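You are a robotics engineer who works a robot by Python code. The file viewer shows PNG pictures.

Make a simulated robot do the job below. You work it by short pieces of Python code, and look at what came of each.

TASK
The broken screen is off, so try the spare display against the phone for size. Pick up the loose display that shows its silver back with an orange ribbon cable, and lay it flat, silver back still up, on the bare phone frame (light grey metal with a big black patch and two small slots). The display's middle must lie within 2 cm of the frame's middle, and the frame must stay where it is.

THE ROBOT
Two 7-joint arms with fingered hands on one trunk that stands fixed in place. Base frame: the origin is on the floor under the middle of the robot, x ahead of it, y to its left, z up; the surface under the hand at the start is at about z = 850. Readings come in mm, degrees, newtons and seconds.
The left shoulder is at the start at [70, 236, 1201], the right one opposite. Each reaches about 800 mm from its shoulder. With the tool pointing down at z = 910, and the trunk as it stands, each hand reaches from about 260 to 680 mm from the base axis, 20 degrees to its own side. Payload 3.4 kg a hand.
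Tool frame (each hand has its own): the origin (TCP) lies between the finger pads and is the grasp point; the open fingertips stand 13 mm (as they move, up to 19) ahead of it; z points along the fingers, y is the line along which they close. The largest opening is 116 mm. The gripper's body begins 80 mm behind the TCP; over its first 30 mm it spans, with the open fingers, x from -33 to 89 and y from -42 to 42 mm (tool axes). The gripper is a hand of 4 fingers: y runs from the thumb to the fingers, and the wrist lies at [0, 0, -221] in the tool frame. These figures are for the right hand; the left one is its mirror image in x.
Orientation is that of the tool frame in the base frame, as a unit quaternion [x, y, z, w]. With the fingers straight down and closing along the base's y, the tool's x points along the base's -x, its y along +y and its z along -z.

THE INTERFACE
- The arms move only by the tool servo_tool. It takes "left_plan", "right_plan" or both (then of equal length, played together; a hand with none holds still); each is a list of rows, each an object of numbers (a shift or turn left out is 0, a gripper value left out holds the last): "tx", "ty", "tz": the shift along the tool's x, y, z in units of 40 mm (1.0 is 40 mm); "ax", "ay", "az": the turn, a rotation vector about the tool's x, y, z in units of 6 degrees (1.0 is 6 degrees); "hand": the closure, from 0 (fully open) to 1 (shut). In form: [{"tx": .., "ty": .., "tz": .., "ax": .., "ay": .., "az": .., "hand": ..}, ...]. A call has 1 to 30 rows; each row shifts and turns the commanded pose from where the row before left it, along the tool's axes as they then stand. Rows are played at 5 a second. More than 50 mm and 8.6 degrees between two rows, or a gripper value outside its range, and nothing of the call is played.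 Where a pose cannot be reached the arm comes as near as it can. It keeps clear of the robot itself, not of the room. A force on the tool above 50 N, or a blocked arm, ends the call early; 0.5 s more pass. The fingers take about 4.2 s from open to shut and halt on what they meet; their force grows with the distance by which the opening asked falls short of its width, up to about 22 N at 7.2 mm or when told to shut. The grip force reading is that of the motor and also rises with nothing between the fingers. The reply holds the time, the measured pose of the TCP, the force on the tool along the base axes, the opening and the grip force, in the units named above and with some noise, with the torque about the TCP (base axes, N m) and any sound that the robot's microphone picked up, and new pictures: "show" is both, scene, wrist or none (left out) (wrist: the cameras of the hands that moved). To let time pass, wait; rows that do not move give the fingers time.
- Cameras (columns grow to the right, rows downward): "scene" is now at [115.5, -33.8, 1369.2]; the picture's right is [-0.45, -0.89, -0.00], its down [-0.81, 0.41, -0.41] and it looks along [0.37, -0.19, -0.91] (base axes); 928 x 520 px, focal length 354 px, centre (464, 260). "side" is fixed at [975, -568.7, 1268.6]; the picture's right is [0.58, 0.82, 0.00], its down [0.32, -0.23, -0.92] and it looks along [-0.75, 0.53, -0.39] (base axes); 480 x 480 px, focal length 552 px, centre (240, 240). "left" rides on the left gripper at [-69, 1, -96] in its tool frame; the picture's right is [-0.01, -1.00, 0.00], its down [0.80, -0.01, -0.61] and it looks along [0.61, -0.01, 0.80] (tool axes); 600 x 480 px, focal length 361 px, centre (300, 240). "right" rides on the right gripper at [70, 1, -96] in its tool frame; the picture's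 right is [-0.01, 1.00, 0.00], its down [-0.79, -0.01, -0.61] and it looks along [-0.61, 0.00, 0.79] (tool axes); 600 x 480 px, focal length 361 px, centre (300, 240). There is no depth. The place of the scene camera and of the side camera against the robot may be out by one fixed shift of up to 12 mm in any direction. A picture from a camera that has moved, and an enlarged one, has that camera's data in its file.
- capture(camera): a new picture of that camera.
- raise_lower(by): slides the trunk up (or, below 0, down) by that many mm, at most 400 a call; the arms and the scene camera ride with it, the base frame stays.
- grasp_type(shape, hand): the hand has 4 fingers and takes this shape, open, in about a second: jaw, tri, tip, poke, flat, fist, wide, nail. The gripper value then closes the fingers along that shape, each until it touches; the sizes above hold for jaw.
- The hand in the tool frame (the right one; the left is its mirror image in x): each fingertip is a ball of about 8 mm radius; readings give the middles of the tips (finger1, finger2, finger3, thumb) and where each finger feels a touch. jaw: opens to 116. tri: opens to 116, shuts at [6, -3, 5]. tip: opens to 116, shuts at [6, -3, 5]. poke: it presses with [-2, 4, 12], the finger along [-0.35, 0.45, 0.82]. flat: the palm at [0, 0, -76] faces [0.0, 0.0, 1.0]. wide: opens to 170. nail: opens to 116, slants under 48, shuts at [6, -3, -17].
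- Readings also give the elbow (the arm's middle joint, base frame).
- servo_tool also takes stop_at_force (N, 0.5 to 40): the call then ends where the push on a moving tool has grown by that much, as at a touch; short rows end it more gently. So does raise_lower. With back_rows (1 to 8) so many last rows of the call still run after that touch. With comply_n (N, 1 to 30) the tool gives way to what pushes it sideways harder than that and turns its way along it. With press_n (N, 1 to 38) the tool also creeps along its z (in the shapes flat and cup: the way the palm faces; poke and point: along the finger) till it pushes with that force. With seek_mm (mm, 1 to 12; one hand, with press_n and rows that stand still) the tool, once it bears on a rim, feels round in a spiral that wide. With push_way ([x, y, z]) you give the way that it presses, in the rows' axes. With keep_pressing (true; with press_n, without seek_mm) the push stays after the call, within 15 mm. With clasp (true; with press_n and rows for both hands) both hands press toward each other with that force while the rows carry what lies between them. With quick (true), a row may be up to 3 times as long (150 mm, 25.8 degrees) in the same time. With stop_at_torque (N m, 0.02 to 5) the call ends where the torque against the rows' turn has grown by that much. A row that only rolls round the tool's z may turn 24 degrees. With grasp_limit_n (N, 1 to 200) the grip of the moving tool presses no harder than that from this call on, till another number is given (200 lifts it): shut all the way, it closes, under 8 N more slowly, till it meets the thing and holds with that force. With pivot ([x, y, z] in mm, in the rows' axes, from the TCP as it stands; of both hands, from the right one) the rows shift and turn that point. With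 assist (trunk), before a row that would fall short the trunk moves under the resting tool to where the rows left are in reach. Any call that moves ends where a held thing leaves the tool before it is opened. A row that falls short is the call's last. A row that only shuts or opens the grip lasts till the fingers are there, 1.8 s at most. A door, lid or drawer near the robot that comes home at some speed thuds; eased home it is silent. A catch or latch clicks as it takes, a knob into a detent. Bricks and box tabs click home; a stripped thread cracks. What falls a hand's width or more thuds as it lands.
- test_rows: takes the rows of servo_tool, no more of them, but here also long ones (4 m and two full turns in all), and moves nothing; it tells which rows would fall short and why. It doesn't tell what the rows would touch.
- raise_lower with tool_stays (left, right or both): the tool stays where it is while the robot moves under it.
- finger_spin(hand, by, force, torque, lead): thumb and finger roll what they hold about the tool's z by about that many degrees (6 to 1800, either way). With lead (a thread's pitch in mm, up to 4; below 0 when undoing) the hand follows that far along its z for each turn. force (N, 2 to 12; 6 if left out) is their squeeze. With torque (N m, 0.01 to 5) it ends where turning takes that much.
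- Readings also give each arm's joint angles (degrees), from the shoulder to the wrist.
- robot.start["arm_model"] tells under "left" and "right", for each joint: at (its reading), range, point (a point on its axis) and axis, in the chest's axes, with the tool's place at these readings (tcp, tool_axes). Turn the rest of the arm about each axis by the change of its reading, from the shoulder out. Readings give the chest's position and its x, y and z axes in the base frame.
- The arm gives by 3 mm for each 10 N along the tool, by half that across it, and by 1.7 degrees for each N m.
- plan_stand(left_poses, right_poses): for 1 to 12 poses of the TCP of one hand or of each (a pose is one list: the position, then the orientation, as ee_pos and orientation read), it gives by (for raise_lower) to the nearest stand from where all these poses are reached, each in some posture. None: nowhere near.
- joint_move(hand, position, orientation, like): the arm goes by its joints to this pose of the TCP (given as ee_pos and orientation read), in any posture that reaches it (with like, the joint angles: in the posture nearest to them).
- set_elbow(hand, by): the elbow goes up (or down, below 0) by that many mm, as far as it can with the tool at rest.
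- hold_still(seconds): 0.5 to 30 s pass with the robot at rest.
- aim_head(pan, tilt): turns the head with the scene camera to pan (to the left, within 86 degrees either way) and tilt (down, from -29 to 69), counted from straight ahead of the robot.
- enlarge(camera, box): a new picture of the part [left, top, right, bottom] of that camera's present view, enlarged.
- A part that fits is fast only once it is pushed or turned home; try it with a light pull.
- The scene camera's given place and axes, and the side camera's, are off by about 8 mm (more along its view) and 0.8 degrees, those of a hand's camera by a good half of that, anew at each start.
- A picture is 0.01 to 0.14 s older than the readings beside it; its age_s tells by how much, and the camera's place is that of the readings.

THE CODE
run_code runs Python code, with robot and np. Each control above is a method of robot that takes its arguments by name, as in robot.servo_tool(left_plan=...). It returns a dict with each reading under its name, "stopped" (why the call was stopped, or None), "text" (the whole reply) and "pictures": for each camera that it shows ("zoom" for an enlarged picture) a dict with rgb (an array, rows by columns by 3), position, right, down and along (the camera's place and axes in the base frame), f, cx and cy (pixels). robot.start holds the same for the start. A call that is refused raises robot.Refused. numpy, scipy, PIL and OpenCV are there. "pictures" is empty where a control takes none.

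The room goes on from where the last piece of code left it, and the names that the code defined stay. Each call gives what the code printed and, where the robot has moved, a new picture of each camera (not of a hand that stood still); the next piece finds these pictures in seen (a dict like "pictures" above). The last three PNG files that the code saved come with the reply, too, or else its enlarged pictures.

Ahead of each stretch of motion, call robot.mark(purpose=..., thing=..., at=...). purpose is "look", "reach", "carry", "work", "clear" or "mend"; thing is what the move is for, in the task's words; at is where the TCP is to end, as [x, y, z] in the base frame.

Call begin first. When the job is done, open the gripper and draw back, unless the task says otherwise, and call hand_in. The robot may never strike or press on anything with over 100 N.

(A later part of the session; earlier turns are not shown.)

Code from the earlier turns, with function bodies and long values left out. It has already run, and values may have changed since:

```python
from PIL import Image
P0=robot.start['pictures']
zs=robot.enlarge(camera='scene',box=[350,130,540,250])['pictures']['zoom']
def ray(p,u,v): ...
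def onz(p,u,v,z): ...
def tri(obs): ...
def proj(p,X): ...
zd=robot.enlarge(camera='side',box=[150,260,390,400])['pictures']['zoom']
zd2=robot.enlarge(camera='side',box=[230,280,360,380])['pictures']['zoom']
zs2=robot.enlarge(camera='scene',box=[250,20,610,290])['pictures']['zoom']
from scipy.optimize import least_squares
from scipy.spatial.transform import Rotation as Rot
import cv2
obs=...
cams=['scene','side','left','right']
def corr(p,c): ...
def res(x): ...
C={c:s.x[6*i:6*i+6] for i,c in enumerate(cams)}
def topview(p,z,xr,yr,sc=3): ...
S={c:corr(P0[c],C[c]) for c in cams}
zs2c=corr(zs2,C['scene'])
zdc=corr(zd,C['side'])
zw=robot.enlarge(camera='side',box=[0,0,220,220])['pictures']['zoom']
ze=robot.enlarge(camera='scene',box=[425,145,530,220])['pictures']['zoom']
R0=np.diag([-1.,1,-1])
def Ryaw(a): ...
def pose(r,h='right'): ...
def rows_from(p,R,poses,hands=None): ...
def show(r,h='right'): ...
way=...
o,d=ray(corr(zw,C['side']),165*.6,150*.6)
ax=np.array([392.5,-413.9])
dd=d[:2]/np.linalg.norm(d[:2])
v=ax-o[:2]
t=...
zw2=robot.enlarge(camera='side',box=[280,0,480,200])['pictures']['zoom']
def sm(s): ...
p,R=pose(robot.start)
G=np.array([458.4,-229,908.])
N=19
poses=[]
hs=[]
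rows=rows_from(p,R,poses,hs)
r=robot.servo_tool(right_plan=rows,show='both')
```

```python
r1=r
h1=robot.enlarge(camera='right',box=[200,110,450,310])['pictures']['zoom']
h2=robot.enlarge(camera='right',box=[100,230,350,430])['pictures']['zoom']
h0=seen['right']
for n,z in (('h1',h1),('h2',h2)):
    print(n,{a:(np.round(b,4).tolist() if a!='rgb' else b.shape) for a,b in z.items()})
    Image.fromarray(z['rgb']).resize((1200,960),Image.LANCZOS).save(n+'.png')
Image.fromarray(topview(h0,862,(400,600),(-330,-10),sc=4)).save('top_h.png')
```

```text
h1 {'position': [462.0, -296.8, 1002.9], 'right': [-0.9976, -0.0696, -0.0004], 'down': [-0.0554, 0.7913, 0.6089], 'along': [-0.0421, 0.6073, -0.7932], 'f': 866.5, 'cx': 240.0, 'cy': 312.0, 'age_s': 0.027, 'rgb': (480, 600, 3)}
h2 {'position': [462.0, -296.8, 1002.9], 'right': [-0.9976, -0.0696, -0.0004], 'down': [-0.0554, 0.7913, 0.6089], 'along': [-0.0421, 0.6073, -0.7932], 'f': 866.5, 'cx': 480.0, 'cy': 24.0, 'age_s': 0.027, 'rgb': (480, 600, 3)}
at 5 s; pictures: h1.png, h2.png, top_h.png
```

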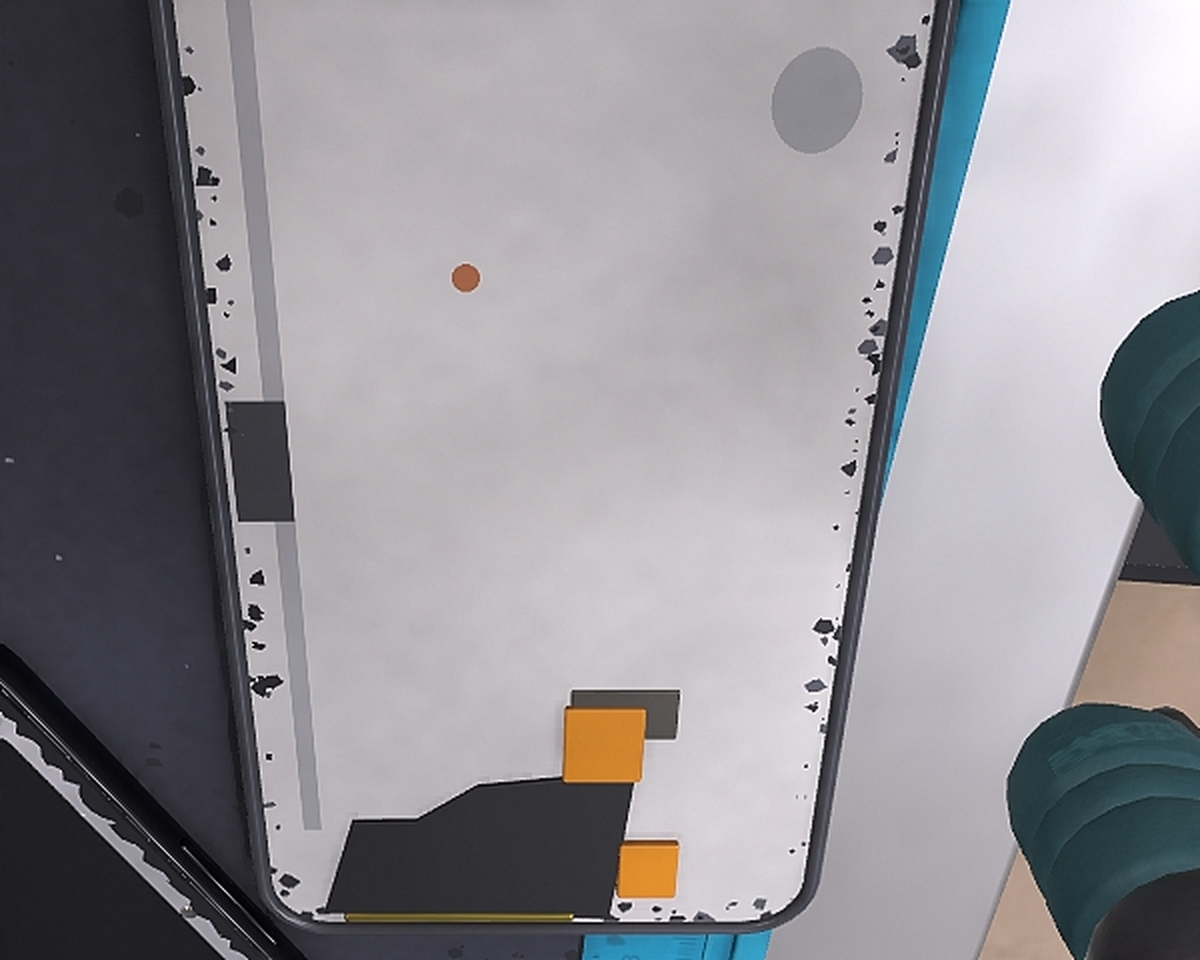

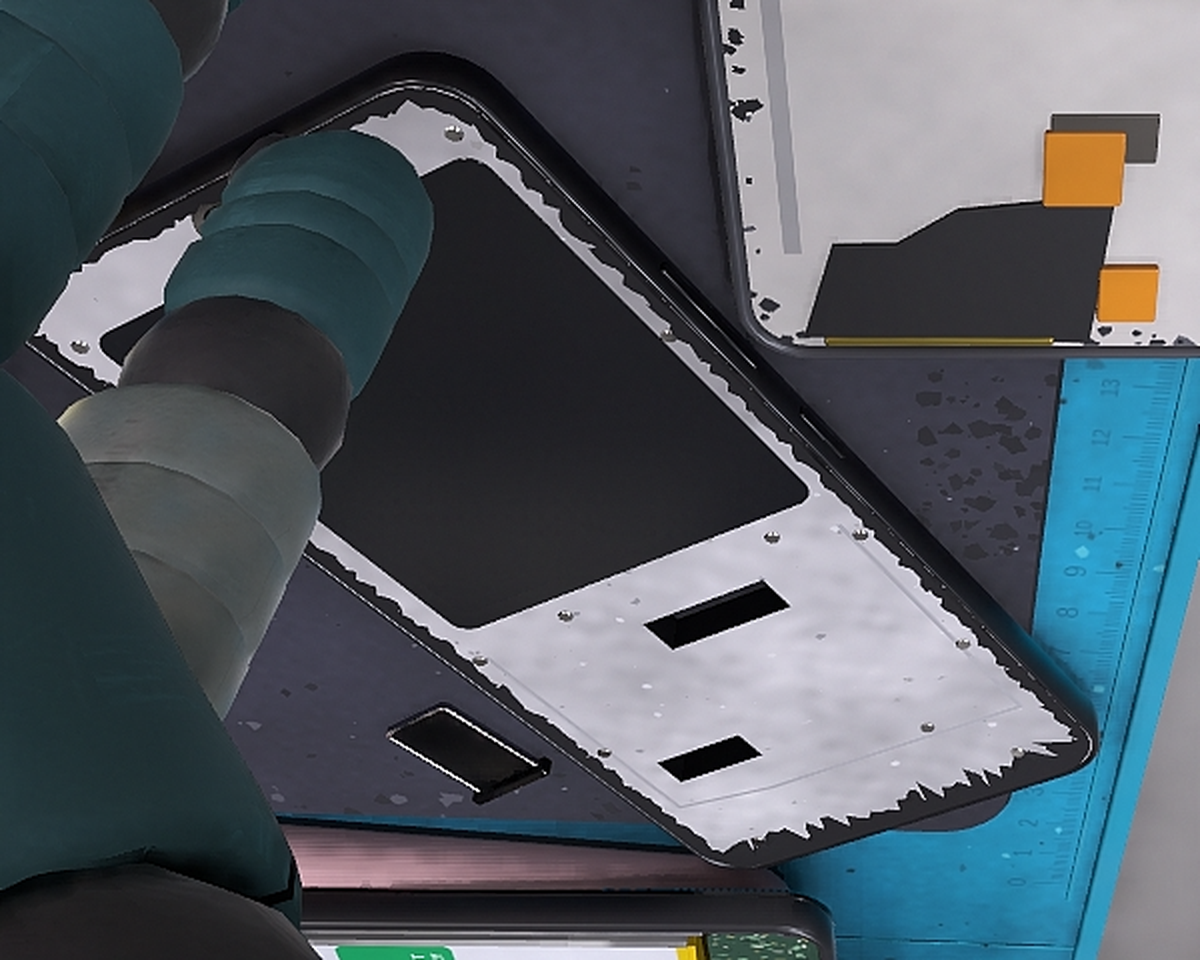

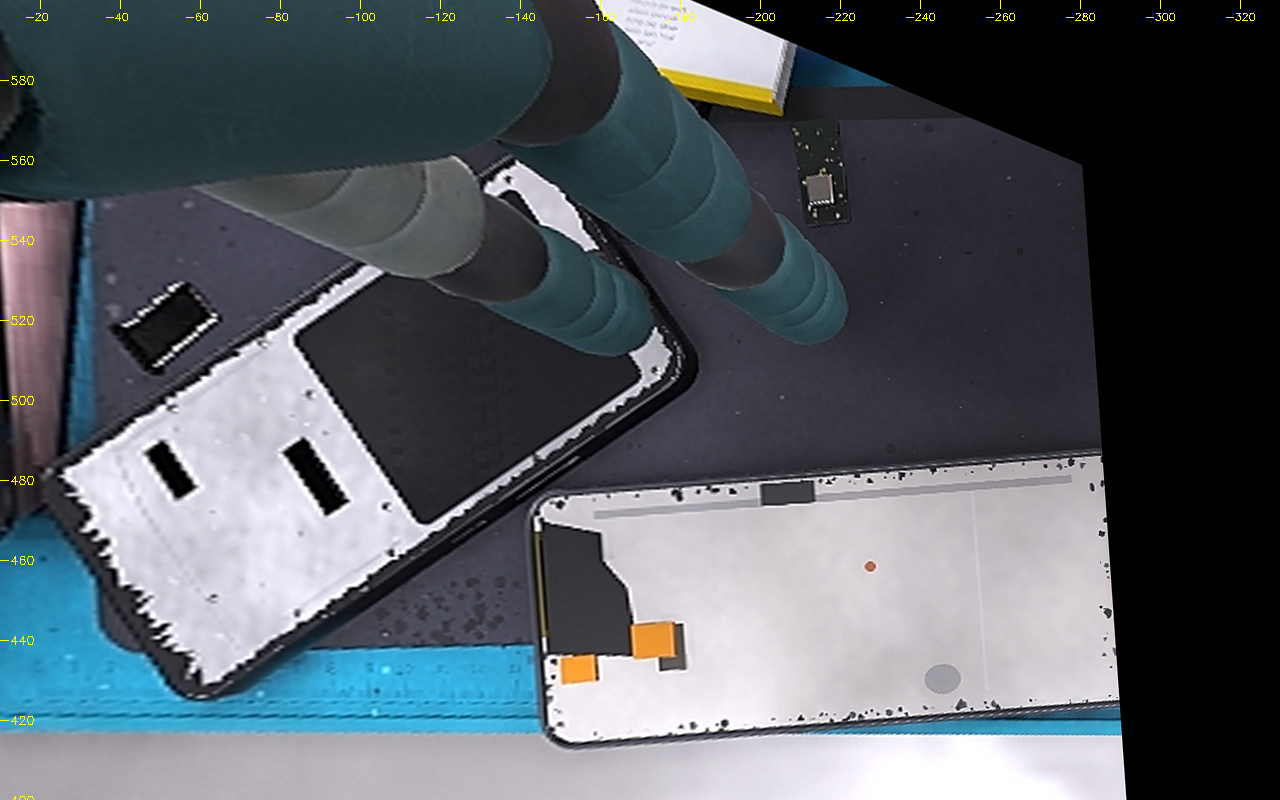

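```python
RT0=pose(robot.start)[1];RT1=pose(r1)[1]
def corrT(p,c,RT): return corr(p,np.concatenate([RT@c[:3],RT@c[3:]]))
obs2={k:[(c,p,u,v,RT0 if c=='right' else np.eye(3)) for c,p,u,v in o] for k,o in obs.items()}
def add(n,c,p,u,v,RT=np.eye(3)): obs2.setdefault(n,[]).append((c,p,u,v,RT))
add('os','right',h1,648/2,870/2,RT1);add('ob','right',h1,604/2,745.5/2,RT1);add('dot','right',h1,466/2,278/2,RT1);add('gc','right',h1,817/2,100.5/2,RT1)
add('s1','right',h2,717/2,615/2,RT1);add('s2','right',h2,710/2,759/2,RT1);add('chip','right',h0,79,180.5,RT1)
# specks on the dark mat, taken from the top views
zsc=corr(zs,C['scene'])
def fromtop(p,col,row,z): return proj(p,[600-row/4,-10-col/4,z])
for n,a,b in (('m1',(795,368),(10,460)),('m2',(749,383),(58.5,557))):
    u,v=fromtop(zsc,*a,863.2);add(n,'scene',zs,u,v);add(n,'right',h1,b[0]/2,b[1]/2,RT1)
u,v=fromtop(zsc,371,654,863.2);add('b1','scene',zs,u,v);add('b1','right',h2,1082/2,552/2,RT1);add('b1','side',zd2,402/2,353/2)
names=list(obs2)
x0=np.concatenate([np.zeros(24)]+[tri([o[1:4] for o in obs2[n]])[0] for n in names])
sig={'scene':(7,0.6),'side':(7,0.6),'left':(3,0.35),'right':(3,0.35)}
def res(x):
    r=[]
    C={c:x[6*i:6*i+6] for i,c in enumerate(cams)}
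    for c in cams: r+=list(C[c][:3]/sig[c][0])+list(C[c][3:]/sig[c][1])
    for j,n in enumerate(names):
        X=x[24+3*j:27+3*j]
        for c,p,u,v,RT in obs2[n]: r+=list((proj(corrT(p,C[c],RT),X)-[u,v])/0.8)
    return np.array(r)
s=least_squares(res,x0);C2={c:s.x[6*i:6*i+6] for i,c in enumerate(cams)}
for c in cams:print(c,np.round(C2[c],2))
PT={n:s.x[24+3*j:27+3*j] for j,n in enumerate(names)}
for n in names:print(n,np.round(PT[n],1))
print(np.round(np.abs(s.fun[24:]).max(),2))
cov=np.linalg.inv(s.jac.T@s.jac);print(np.sqrt(np.diag(cov))[24:27])
hc=corrT(h0,C2['right'],RT1)
im=cv2.resize(h0['rgb'],None,fx=2,fy=2,interpolation=cv2.INTER_CUBIC)
p1=pose(r1)[0]
for t in r1['right_fingertips']:
    X=p1+RT1@np.array(t)
    for cam,col in((hc,(255,255,0)),(h0,(255,0,0))):
        u=proj(cam,X)*2;rad=8*361*2/((X-cam['position'])@np.array(cam['along']))
        cv2.circle(im,tuple(int(a) for a in u),int(rad),col,1)
Image.fromarray(im).save('tips.png')
zt=PT['dot'][2]
Image.fromarray(topview(corr(zs,C2['scene']),zt,(400,600),(-330,-10),sc=4)).save('top_s.png')
Image.fromarray(topview(hc,zt,(400,600),(-330,-10),sc=4)).save('top_h.png')
```

```text
scene [-16.63   4.01  15.41  -0.06  -0.68   0.42]
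side [-6.51  8.77 -4.11 -0.17  0.45 -0.13]
left [ 0.54  0.98 -4.45  0.21 -0.03 -0.17]
right [ 9.32  0.35 -2.39  0.19  0.31 -0.01]
os [ 432.6 -159.6  858.4]
ob [ 440.1 -178.9  858.3]
dot [ 459.3 -234.6  858.1]
gc [ 430.  -253.6  858.1]
chip [ 559.3 -220.2  856.4]
fc [ 537.4 -162.8  858.5]
s1 [482.4 -91.2 858. ]
s2 [483.9 -53.6 857.9]
gold [ 564.1 -180.8  858.7]
sim [523.3 -46.  854.1]
m1 [ 504.6 -208.7  853.4]
m2 [ 500.5 -196.9  853.6]
b1 [ 431.7 -100.9  851.8]
2.28
[0.74944519 0.97010278 2.47096271]
at 5 s; pictures: tips.png, top_s.png, top_h.png
```

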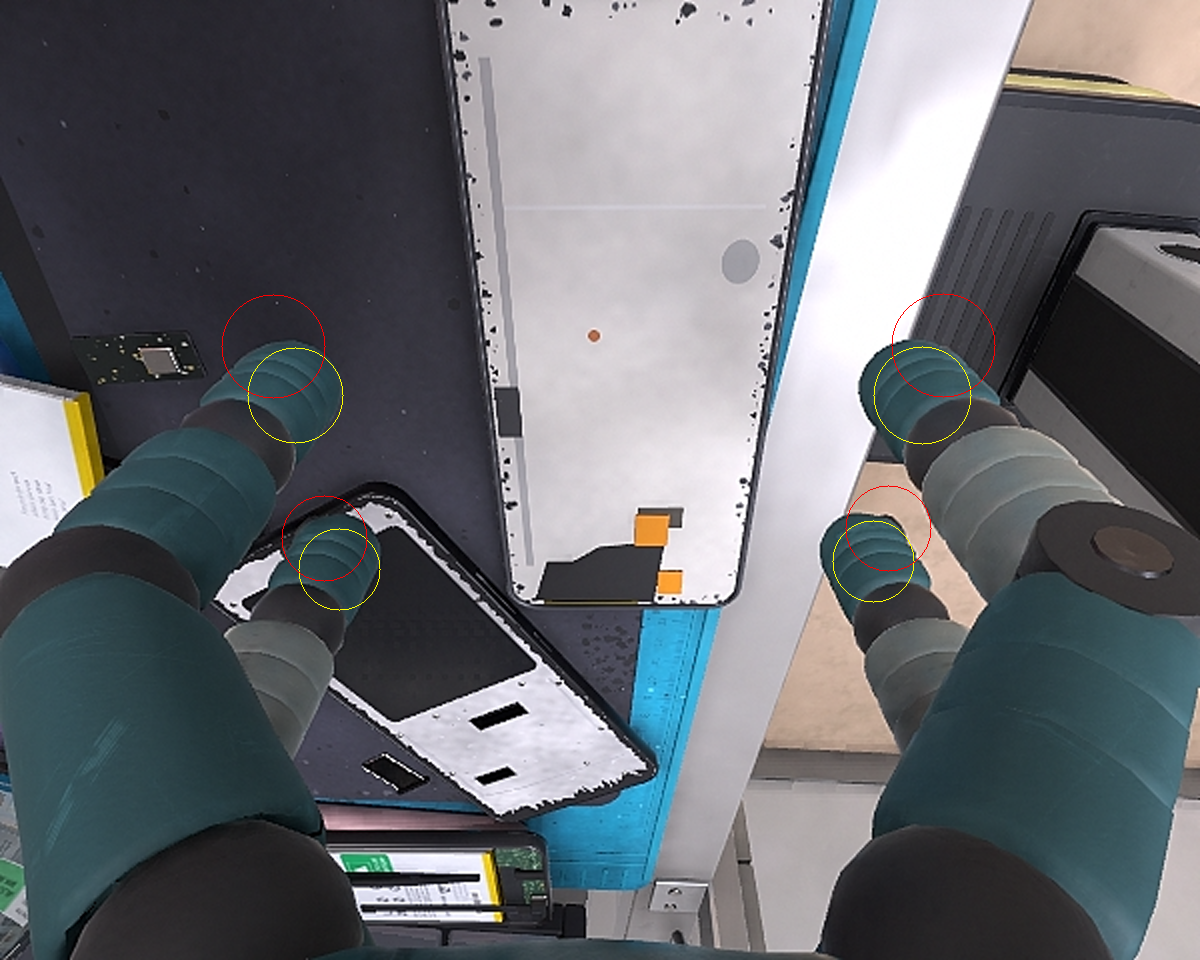

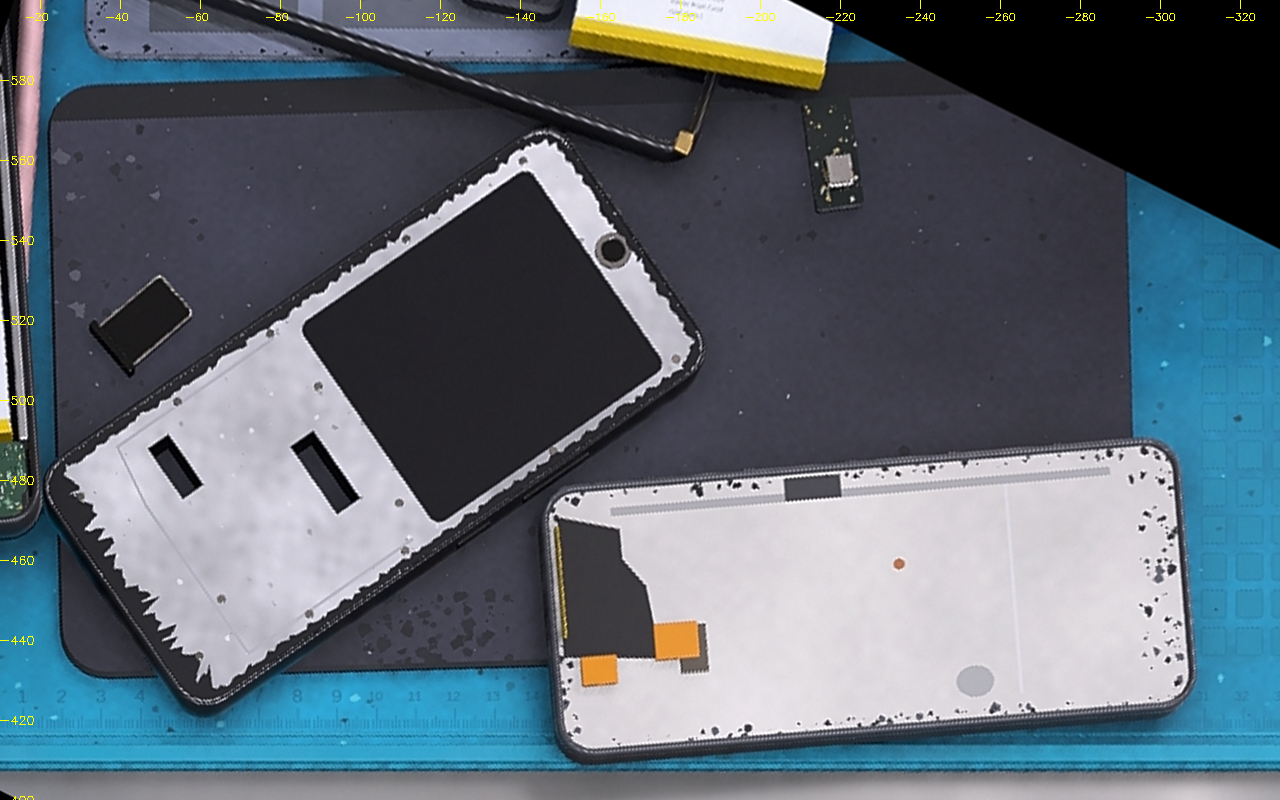

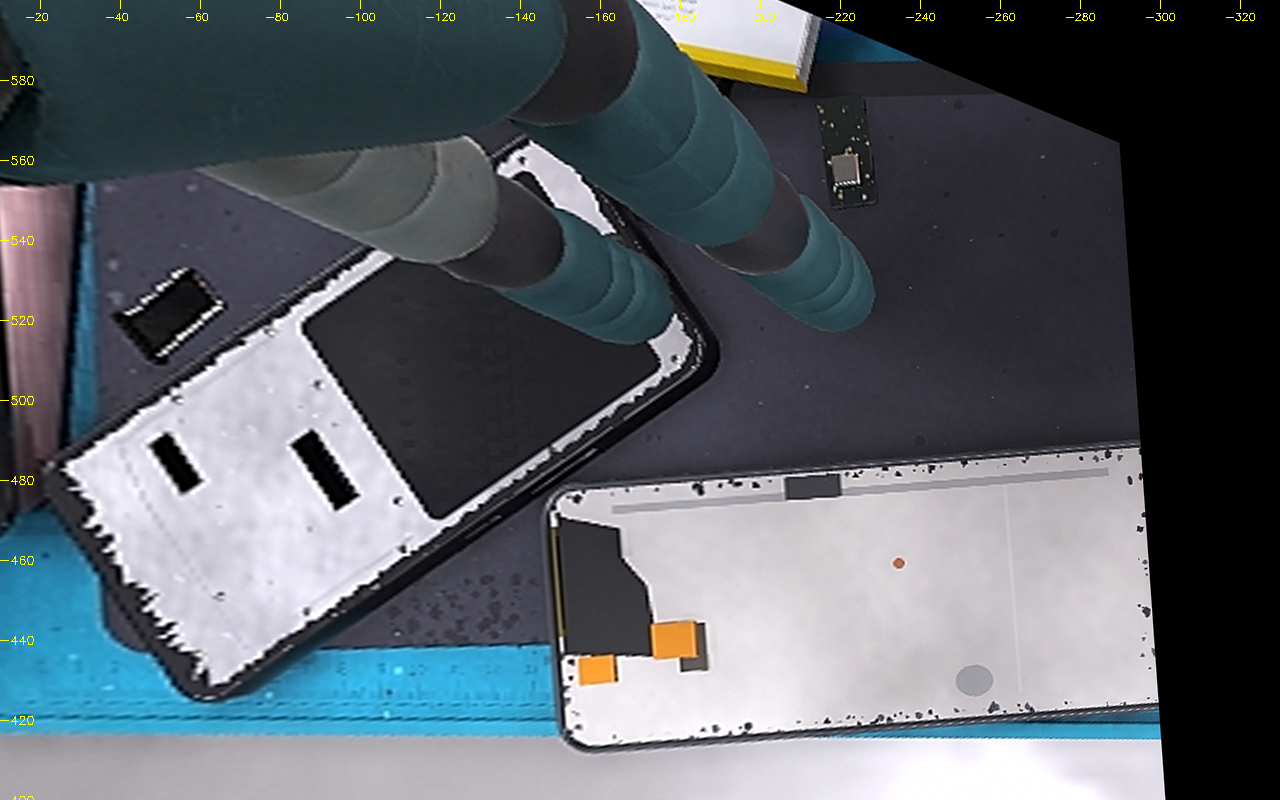

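```python
p,R=pose(r1)
Gxy=np.array([450.3,-227.5]);RG=Ryaw(94.75)
zsq=[903.5,898.5,893.5,888.5,883.5,879,875,872,870,868.8,867.8,867,866.2,865.4,864.6,863.8,863,862.2]
poses=[]
for i,z in enumerate(zsq):
    a=min(1,(i+1)/5)
    poses.append((np.array([*(p[:2]+(Gxy-p[:2])*a),z]),RG))
robot.mark(purpose='reach',thing='loose display with the silver back',at=[450.3,-227.5,866.5])
r=robot.servo_tool(right_plan=rows_from(p,R,poses),stop_at_force=3,show='wrist')
def show(r):
    print('stopped',r['stopped']);print('\n'.join(l for l in r['text'].split('\n') if not l.startswith(('left_','chest','head','trunk'))));print('left',r['left_ee_pos'],r['left_force'])
show(r)
```

```text
stopped stopped in row 15 (right hand): the force on the tool changed by as much as was asked; the commanded pose now lies on the row's line, as far along as the tool got
time_s: 8.4
right_ee_pos: [452.0, -227.4, 867.0]
right_orientation: [0.738, -0.675, 0.001, -0.002]
right_force: [0.8, 0.4, -0.5]
right_torque: [-0.03, -0.06, 0.02]
right_width: 86.0
right_gripper_force: 0.1
right_shape: jaw
right_fingertips: [[18.6, 51.2, 5.0], [-18.5, 51.5, 5.3], [-18.4, -51.8, 3.8], [19.2, -51.0, 5.6]]
right_joint angles: [47.3, 50.6, -57.9, 106.3, -115.7, 93.6, 42.1]
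right_elbow: [224.0, -434.6, 1081.6]
right joints allow a turn about the tool's z of: [150.0, -220.0]
stopped in row 15 (right hand): the force on the tool changed by as much as was asked; the commanded pose now lies on the row's line, as far along as the tool got
left [570.6, 10.5, 1135.7] [0.3, 0.1, 0.5]
at 8 s; pictures: scene, right, side
```

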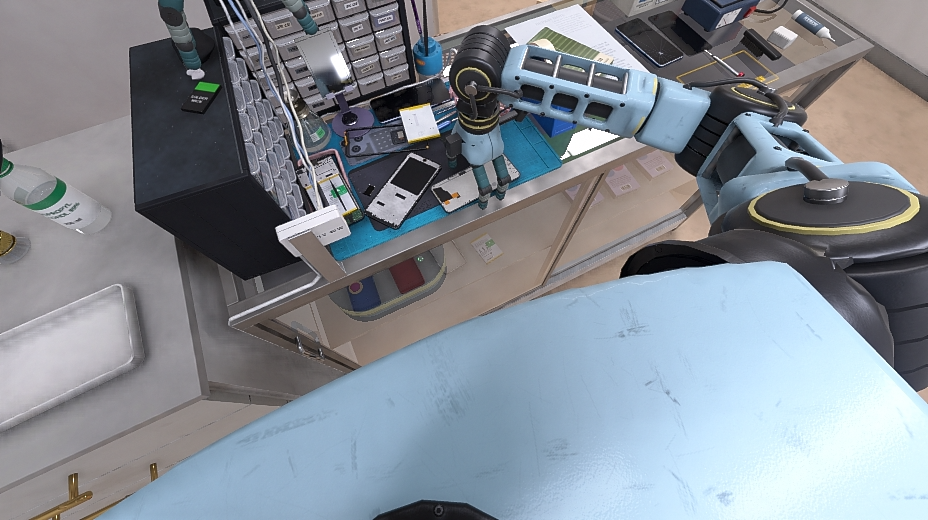

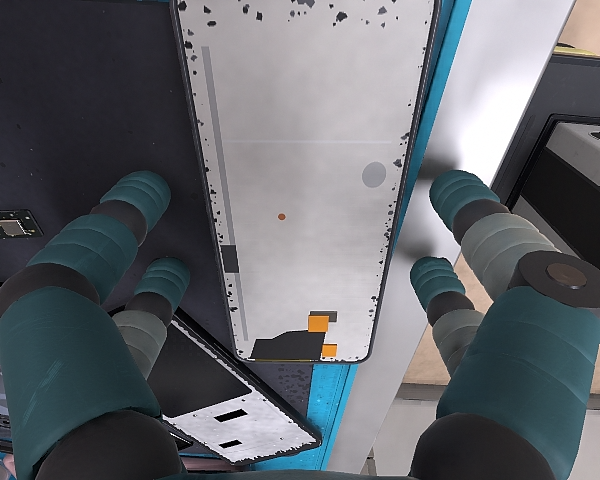

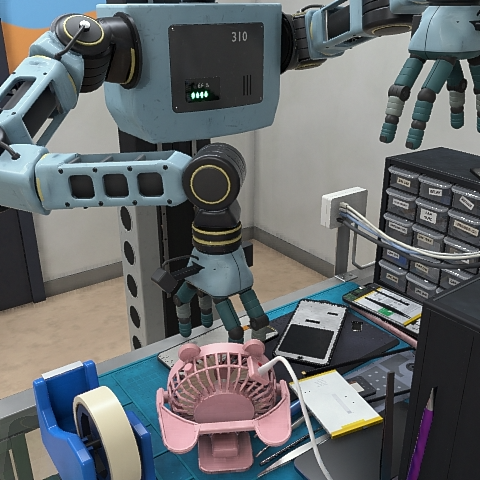

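```python
r2=r
robot.mark(purpose='reach',thing='loose display with the silver back',at=[450.8,-227.5,866.3])
rows=[dict(ty=1.2/40,tz=0.5/40,hand=0.30),dict(hand=0.345),dict(hand=0.39),dict(hand=0.435),dict(hand=0.48),dict(hand=0.53),dict(hand=0.58),dict(hand=0.58),dict(hand=0.58)]
r=robot.servo_tool(right_plan=rows,press_n=2,grasp_limit_n=10,show='wrist');show(r)
```

```text
stopped None
time_s: 11.0
right_ee_pos: [450.7, -226.6, 871.6]
right_orientation: [0.738, -0.675, 0.001, 0.0]
right_force: [1.4, 0.5, 3.8]
right_mean force: [0.84, -0.08, 4.82]
right_torque: [0.03, 0.03, 0.01]
right_width: 48.9
right_gripper_force: 1.4
right_shape: jaw
right_fingertips: [[19.0, 29.7, 3.8], [-19.4, 30.5, 3.5], [-19.8, -32.7, 4.6], [18.8, -33.1, 4.2]]
right_touch: [[17.1, 29.9, 10.8], [-20.3, 30.2, 12.0], [-17.1, -33.4, 11.9], [20.3, -35.0, 12.7]]
right_joint angles: [47.7, 50.6, -57.8, 106.7, -115.5, 94.5, 42.4]
right_elbow: [223.9, -431.6, 1083.6]
right joints allow a turn about the tool's z of: [140.0, -220.0]
left [570.4, 10.7, 1136.0] [0.5, 0.0, 0.2]
at 11 s; pictures: scene, right, side
```

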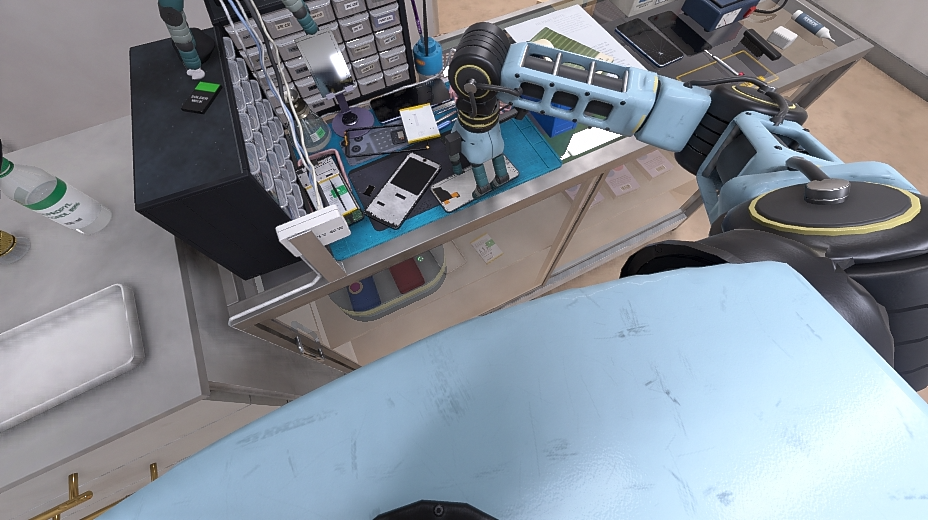

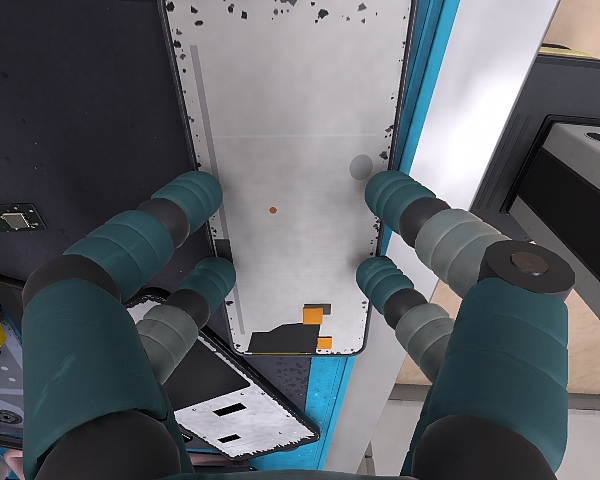

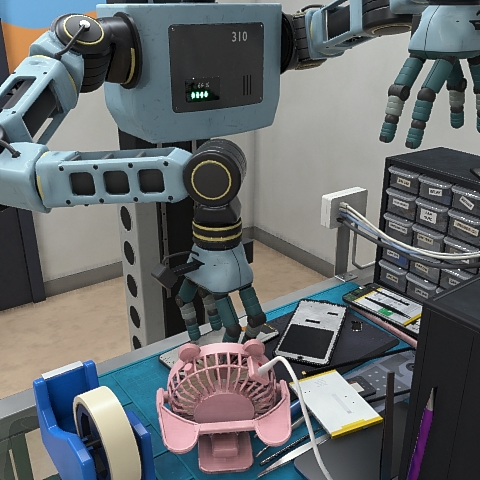

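```python
r3=r
e1=robot.enlarge(camera='side',box=[225,290,305,370])['pictures']['zoom']
Image.fromarray(e1['rgb']).resize((960,960),Image.LANCZOS).save('e1.png')
e2=robot.enlarge(camera='right',box=[340,130,465,330])['pictures']['zoom']
Image.fromarray(e2['rgb']).resize((1200,960),Image.LANCZOS).save('e2.png')
e3=robot.enlarge(camera='right',box=[130,130,255,330])['pictures']['zoom']
g=(255*(e3['rgb']/255.)**0.6).astype(np.uint8)
Image.fromarray(g).resize((1200,960),Image.LANCZOS).save('e3.png')
for n,z in (('e1',e1),('e2',e2),('e3',e3)):
    print(n,{a:(np.round(b,4).tolist() if a!='rgb' else b.shape) for a,b in z.items()})
def blobs(p):
    im=p['rgb'].astype(int);m=((im[...,0]-im[...,2]>60)&(im[...,0]-im[...,1]>35)).astype(np.uint8)
    n,l,st,ce=cv2.connectedComponentsWithStats(m)
    return [(np.round(ce[i]+.5,1).tolist(),int(st[i,4])) for i in range(1,n) if st[i,4]>12 and 230<ce[i][0]<370]
for rr in (r1,r2,r3):
    pc=corrT(rr['pictures']['right'],C2['right'],pose(rr)[1]);b=blobs(pc);print(rr['right_ee_pos'],b)
    pts=[onz(pc,*c,858.2) for c,a in b];print([np.round(q,1).tolist() for q in pts],np.linalg.norm(pts[0]-pts[-1]))
```

```text
e1 {'position': [975.0, -568.7, 1268.6], 'right': [0.5789, 0.8154, 0.0], 'down': [0.3204, -0.2275, -0.9196], 'along': [-0.7498, 0.5323, -0.393], 'f': 3310.2, 'cx': 90.0, 'cy': -300.0, 'age_s': 0.103, 'rgb': (480, 480, 3)}
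e2 {'position': [456.6, -294.7, 966.1], 'right': [-0.9968, -0.0788, -0.0017], 'down': [-0.0638, 0.7941, 0.6043], 'along': [-0.0463, 0.6026, -0.7967], 'f': 866.5, 'cx': 54.0, 'cy': 264.0, 'age_s': 0.03, 'rgb': (480, 600, 3)}
e3 {'position': [456.6, -294.7, 966.1], 'right': [-0.9968, -0.0788, -0.0017], 'down': [-0.0638, 0.7941, 0.6043], 'along': [-0.0463, 0.6026, -0.7967], 'f': 866.5, 'cx': 558.0, 'cy': 264.0, 'age_s': 0.03, 'rgb': (480, 600, 3)}
[456.0, -227.3, 908.5] [([297.0, 168.0], 16), ([325.8, 264.9], 272), ([335.0, 291.1], 143)]
[[459.3, -234.7, 858.2], [440.1, -178.9, 858.2], [432.6, -159.5, 858.2]] 79.75489532639399
[452.0, -227.4, 867.0] [([281.8, 216.7], 25), ([318.2, 323.4], 344), ([329.4, 350.5], 190)]
[[458.0, -235.3, 858.2], [438.5, -178.8, 858.2], [430.9, -159.3, 858.2]] 80.65268933877188
[450.7, -226.6, 871.6] [([273.0, 210.3], 20), ([312.9, 316.4], 330), ([324.5, 343.5], 162)]
[[461.8, -234.0, 858.2], [441.8, -178.7, 858.2], [434.3, -159.7, 858.2]] 79.21149048482769
at 11 s; pictures: e1.png, e2.png, e3.png
```

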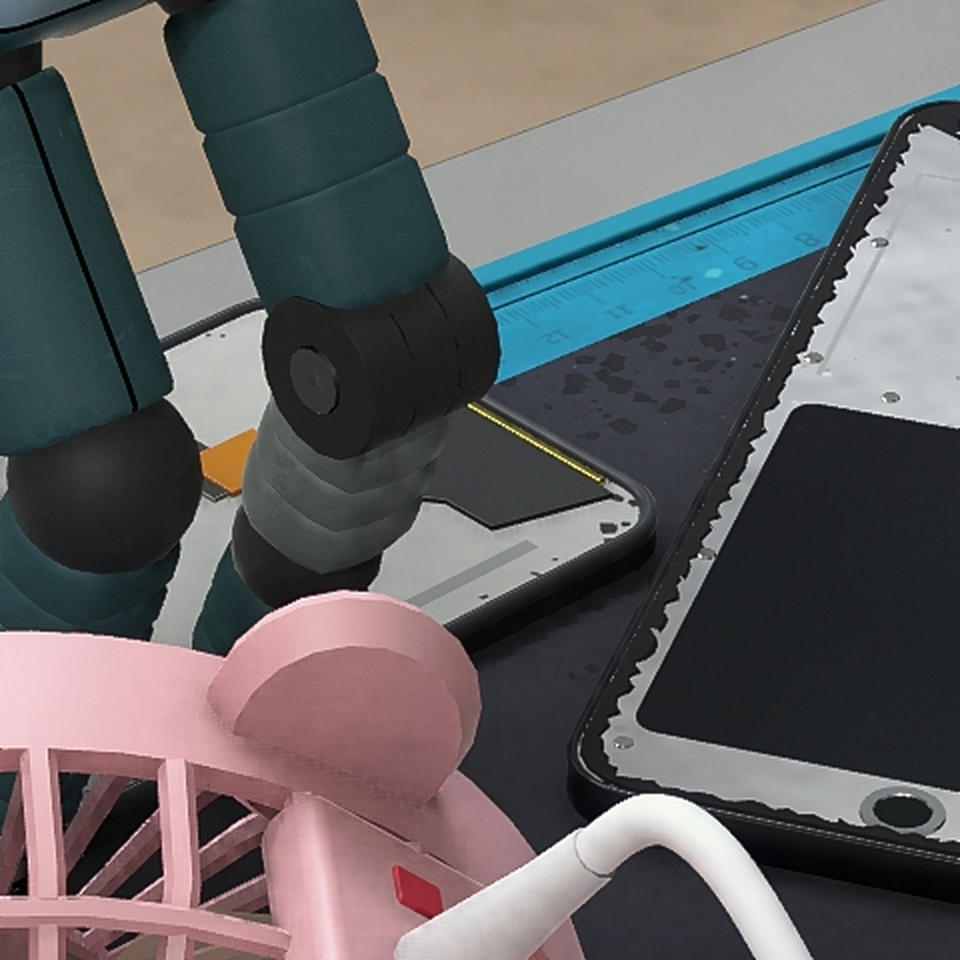

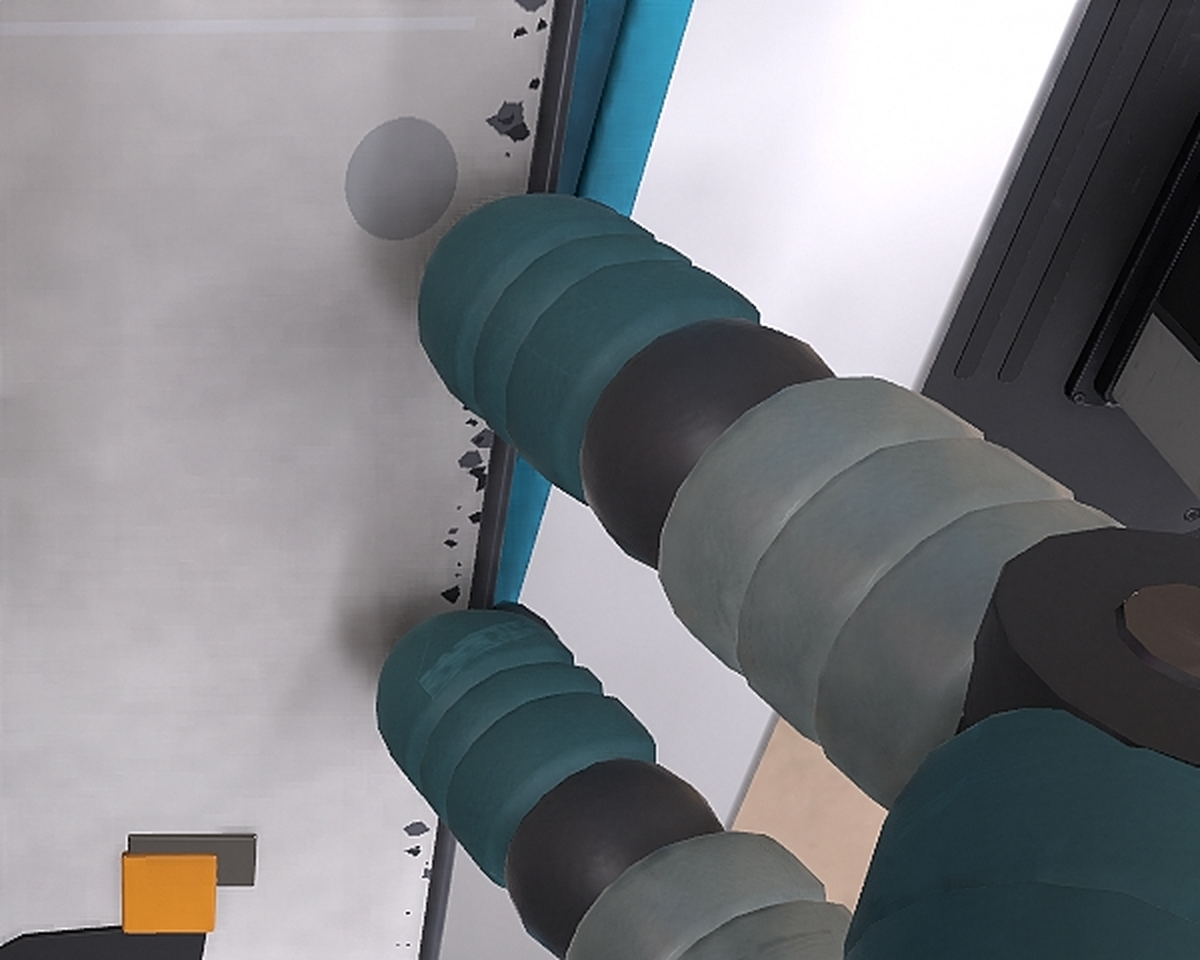

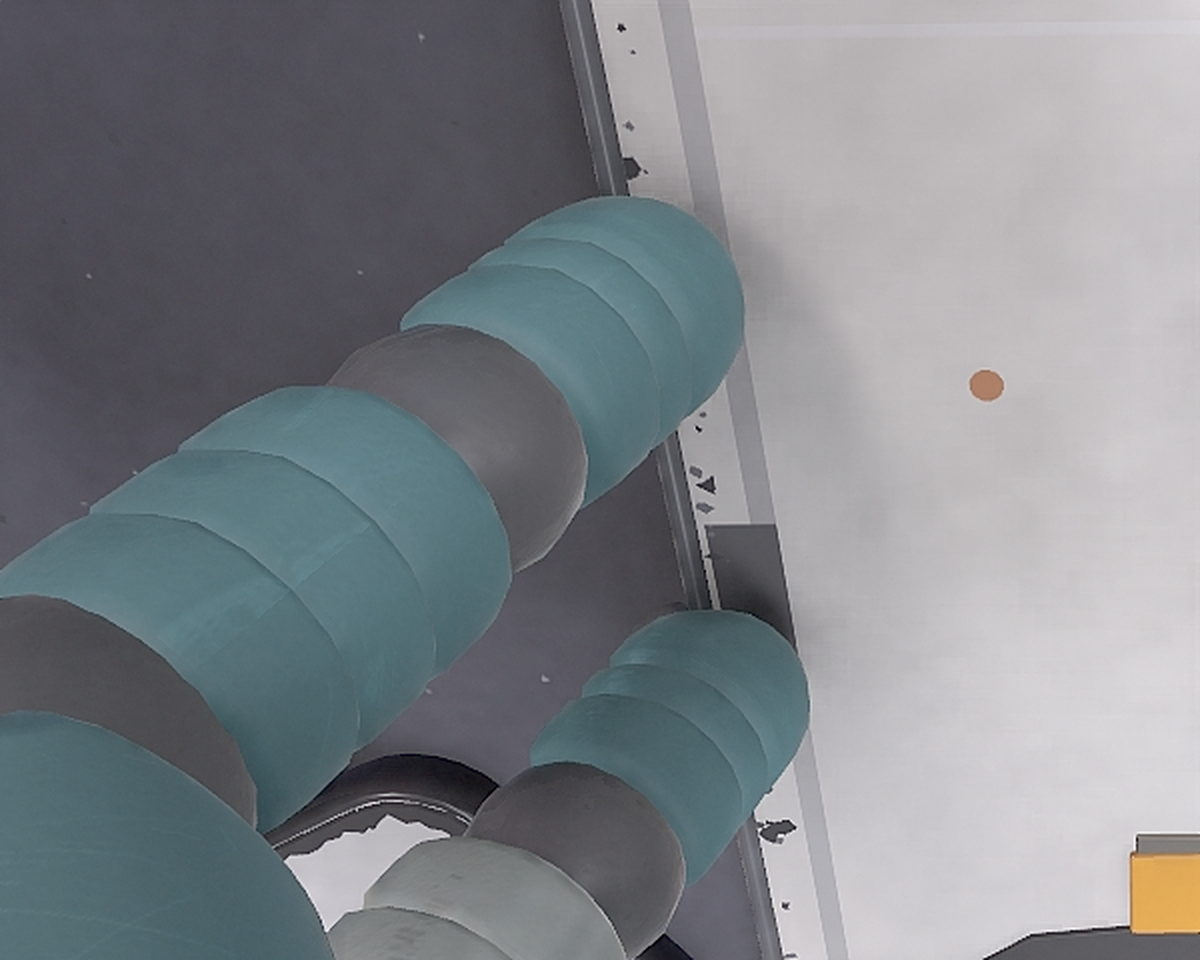

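```python
robot.mark(purpose='mend',thing='loose display with the silver back',at=[449.5,-227,864.5])
m=1/40
rows=[dict(tz=-1.5*m,hand=0.535),dict(hand=0.49),dict(hand=0.445),dict(ty=.5*m,tz=.5*m,hand=0.40),dict(ty=.5*m,tz=1.5*m,ax=.04,hand=0.355),dict(ty=.3*m,tz=2*m,ax=.04,hand=0.33),dict(tz=2*m),dict(tz=1.7*m),dict(tz=1.3*m),dict(),dict()]
r=robot.servo_tool(right_plan=rows,show='wrist');show(r)
```

```text
stopped None
time_s: 14.2
right_ee_pos: [449.4, -226.8, 866.2]
right_orientation: [0.738, -0.675, 0.009, -0.007]
right_force: [-1.2, 0.5, 8.6]
right_mean force: [-0.74, -0.09, 7.56]
right_torque: [0.04, -0.41, 0.0]
right_width: 75.6
right_gripper_force: 0.0
right_shape: jaw
right_fingertips: [[19.4, 46.6, 4.4], [-18.6, 46.1, 2.9], [-19.2, -46.7, 3.7], [19.5, -46.5, 4.2]]
right_touch: [-, -, [-18.8, -51.1, 12.1], [18.2, -52.5, 12.8]]
right_joint angles: [46.6, 51.3, -58.0, 107.6, -116.7, 92.6, 42.8]
right_elbow: [217.6, -433.6, 1080.2]
right joints allow a turn about the tool's z of: [150.0, -220.0]
left [569.5, 9.7, 1135.0] [-0.7, -0.2, -0.8]
at 14 s; pictures: scene, right, side
```

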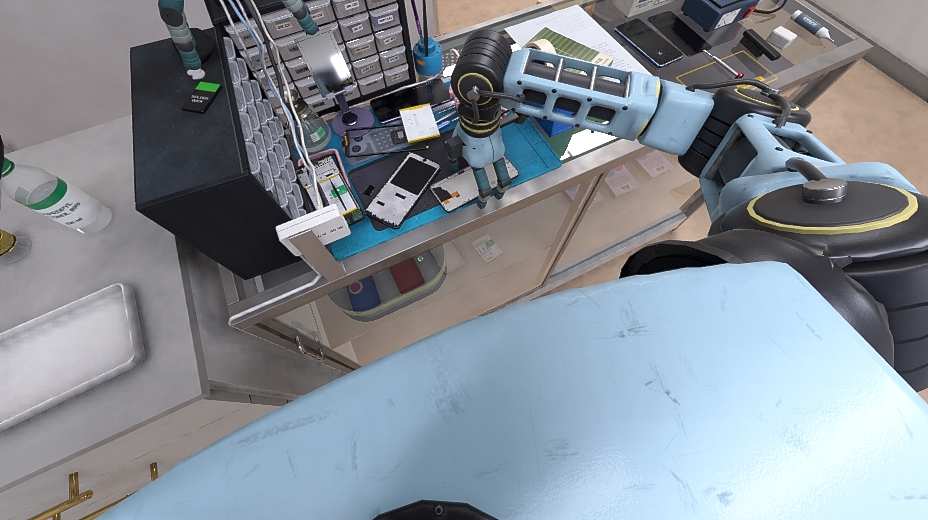

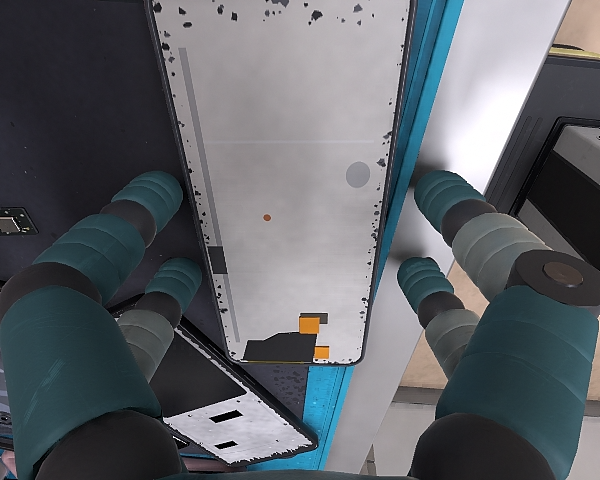

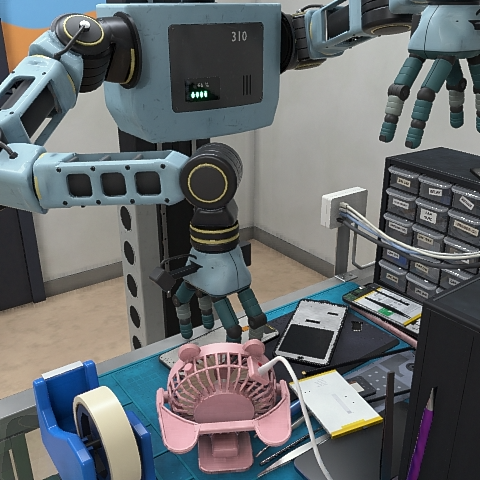

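```python
r4=r
robot.mark(purpose='reach',thing='loose display with the silver back',at=[448.5,-227,866.3])
rows=[dict(ty=.5*m,tz=-.5*m,hand=0.37),dict(ty=.5*m,tz=-.4*m,hand=0.41),dict(hand=0.445),dict(hand=0.475),dict(),dict()]
r=robot.servo_tool(right_plan=rows,grasp_limit_n=7,show='wrist');show(r)
```

```text
stopped None
time_s: 15.8
right_ee_pos: [448.0, -227.3, 867.5]
right_orientation: [0.739, -0.674, 0.007, -0.008]
right_force: [1.3, -0.8, 9.3]
right_mean force: [0.76, -0.09, 8.21]
right_torque: [0.05, -0.25, 0.02]
right_width: 63.3
right_gripper_force: 5.1
right_shape: jaw
right_fingertips: [[18.4, 36.4, 5.0], [-19.1, 37.0, 4.8], [-18.5, -41.8, 3.7], [19.0, -41.9, 3.5]]
right_touch: [[18.9, 32.0, 6.5], [-19.0, 30.2, 6.9], [-19.1, -40.5, 9.8], [17.5, -39.3, 8.7]]
right_joint angles: [46.7, 51.3, -58.0, 107.6, -116.5, 92.9, 42.9]
right_elbow: [218.6, -435.4, 1081.8]
right joints allow a turn about the tool's z of: [150.0, -220.0]
left [569.9, 9.6, 1134.9] [-0.4, -0.3, 0.3]
at 16 s; pictures: scene, right, side
```

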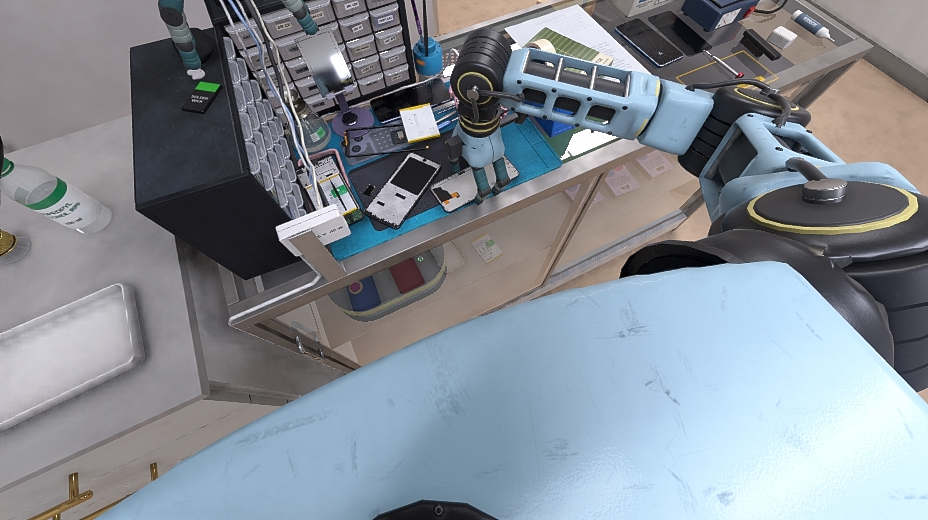

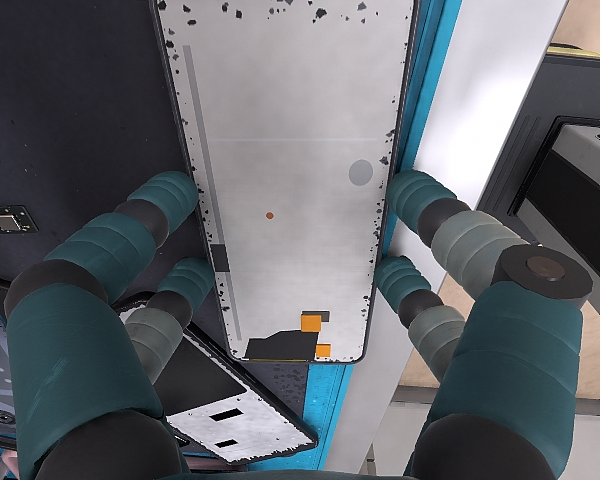

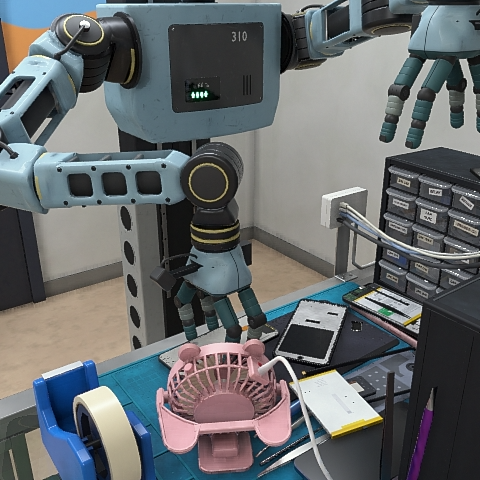

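```python
r5=r
robot.mark(purpose='carry',thing='loose display with the silver back',at=[448,-227.3,880])
rows=[dict(tz=-d*m) for d in (1,1.5,2,2.5,3,3,2)]
r=robot.servo_tool(right_plan=rows,show='wrist');show(r)
```

```text
stopped None
time_s: 17.8
right_ee_pos: [447.7, -228.4, 879.8]
right_orientation: [0.738, -0.675, 0.004, -0.003]
right_force: [-0.2, 0.2, -0.5]
right_torque: [-0.01, 0.01, -0.01]
right_width: 56.2
right_gripper_force: 1.2
right_shape: jaw
right_fingertips: [[19.6, 34.7, 5.0], [-19.0, 33.0, 5.4], [-18.9, -36.6, 5.8], [18.8, -37.5, 4.5]]
right_touch: [[19.2, 27.1, 7.2], [-19.3, 27.4, 7.0], [-13.9, -40.6, 12.6], [23.0, -40.2, 13.1]]
right_joint angles: [47.9, 51.4, -57.3, 108.2, -114.9, 95.0, 43.1]
right_elbow: [222.3, -435.8, 1085.9]
right joints allow a turn about the tool's z of: [140.0, -220.0]
left [570.8, 9.4, 1134.2] [0.6, 0.4, -0.4]
at 18 s; pictures: scene, right, side
```

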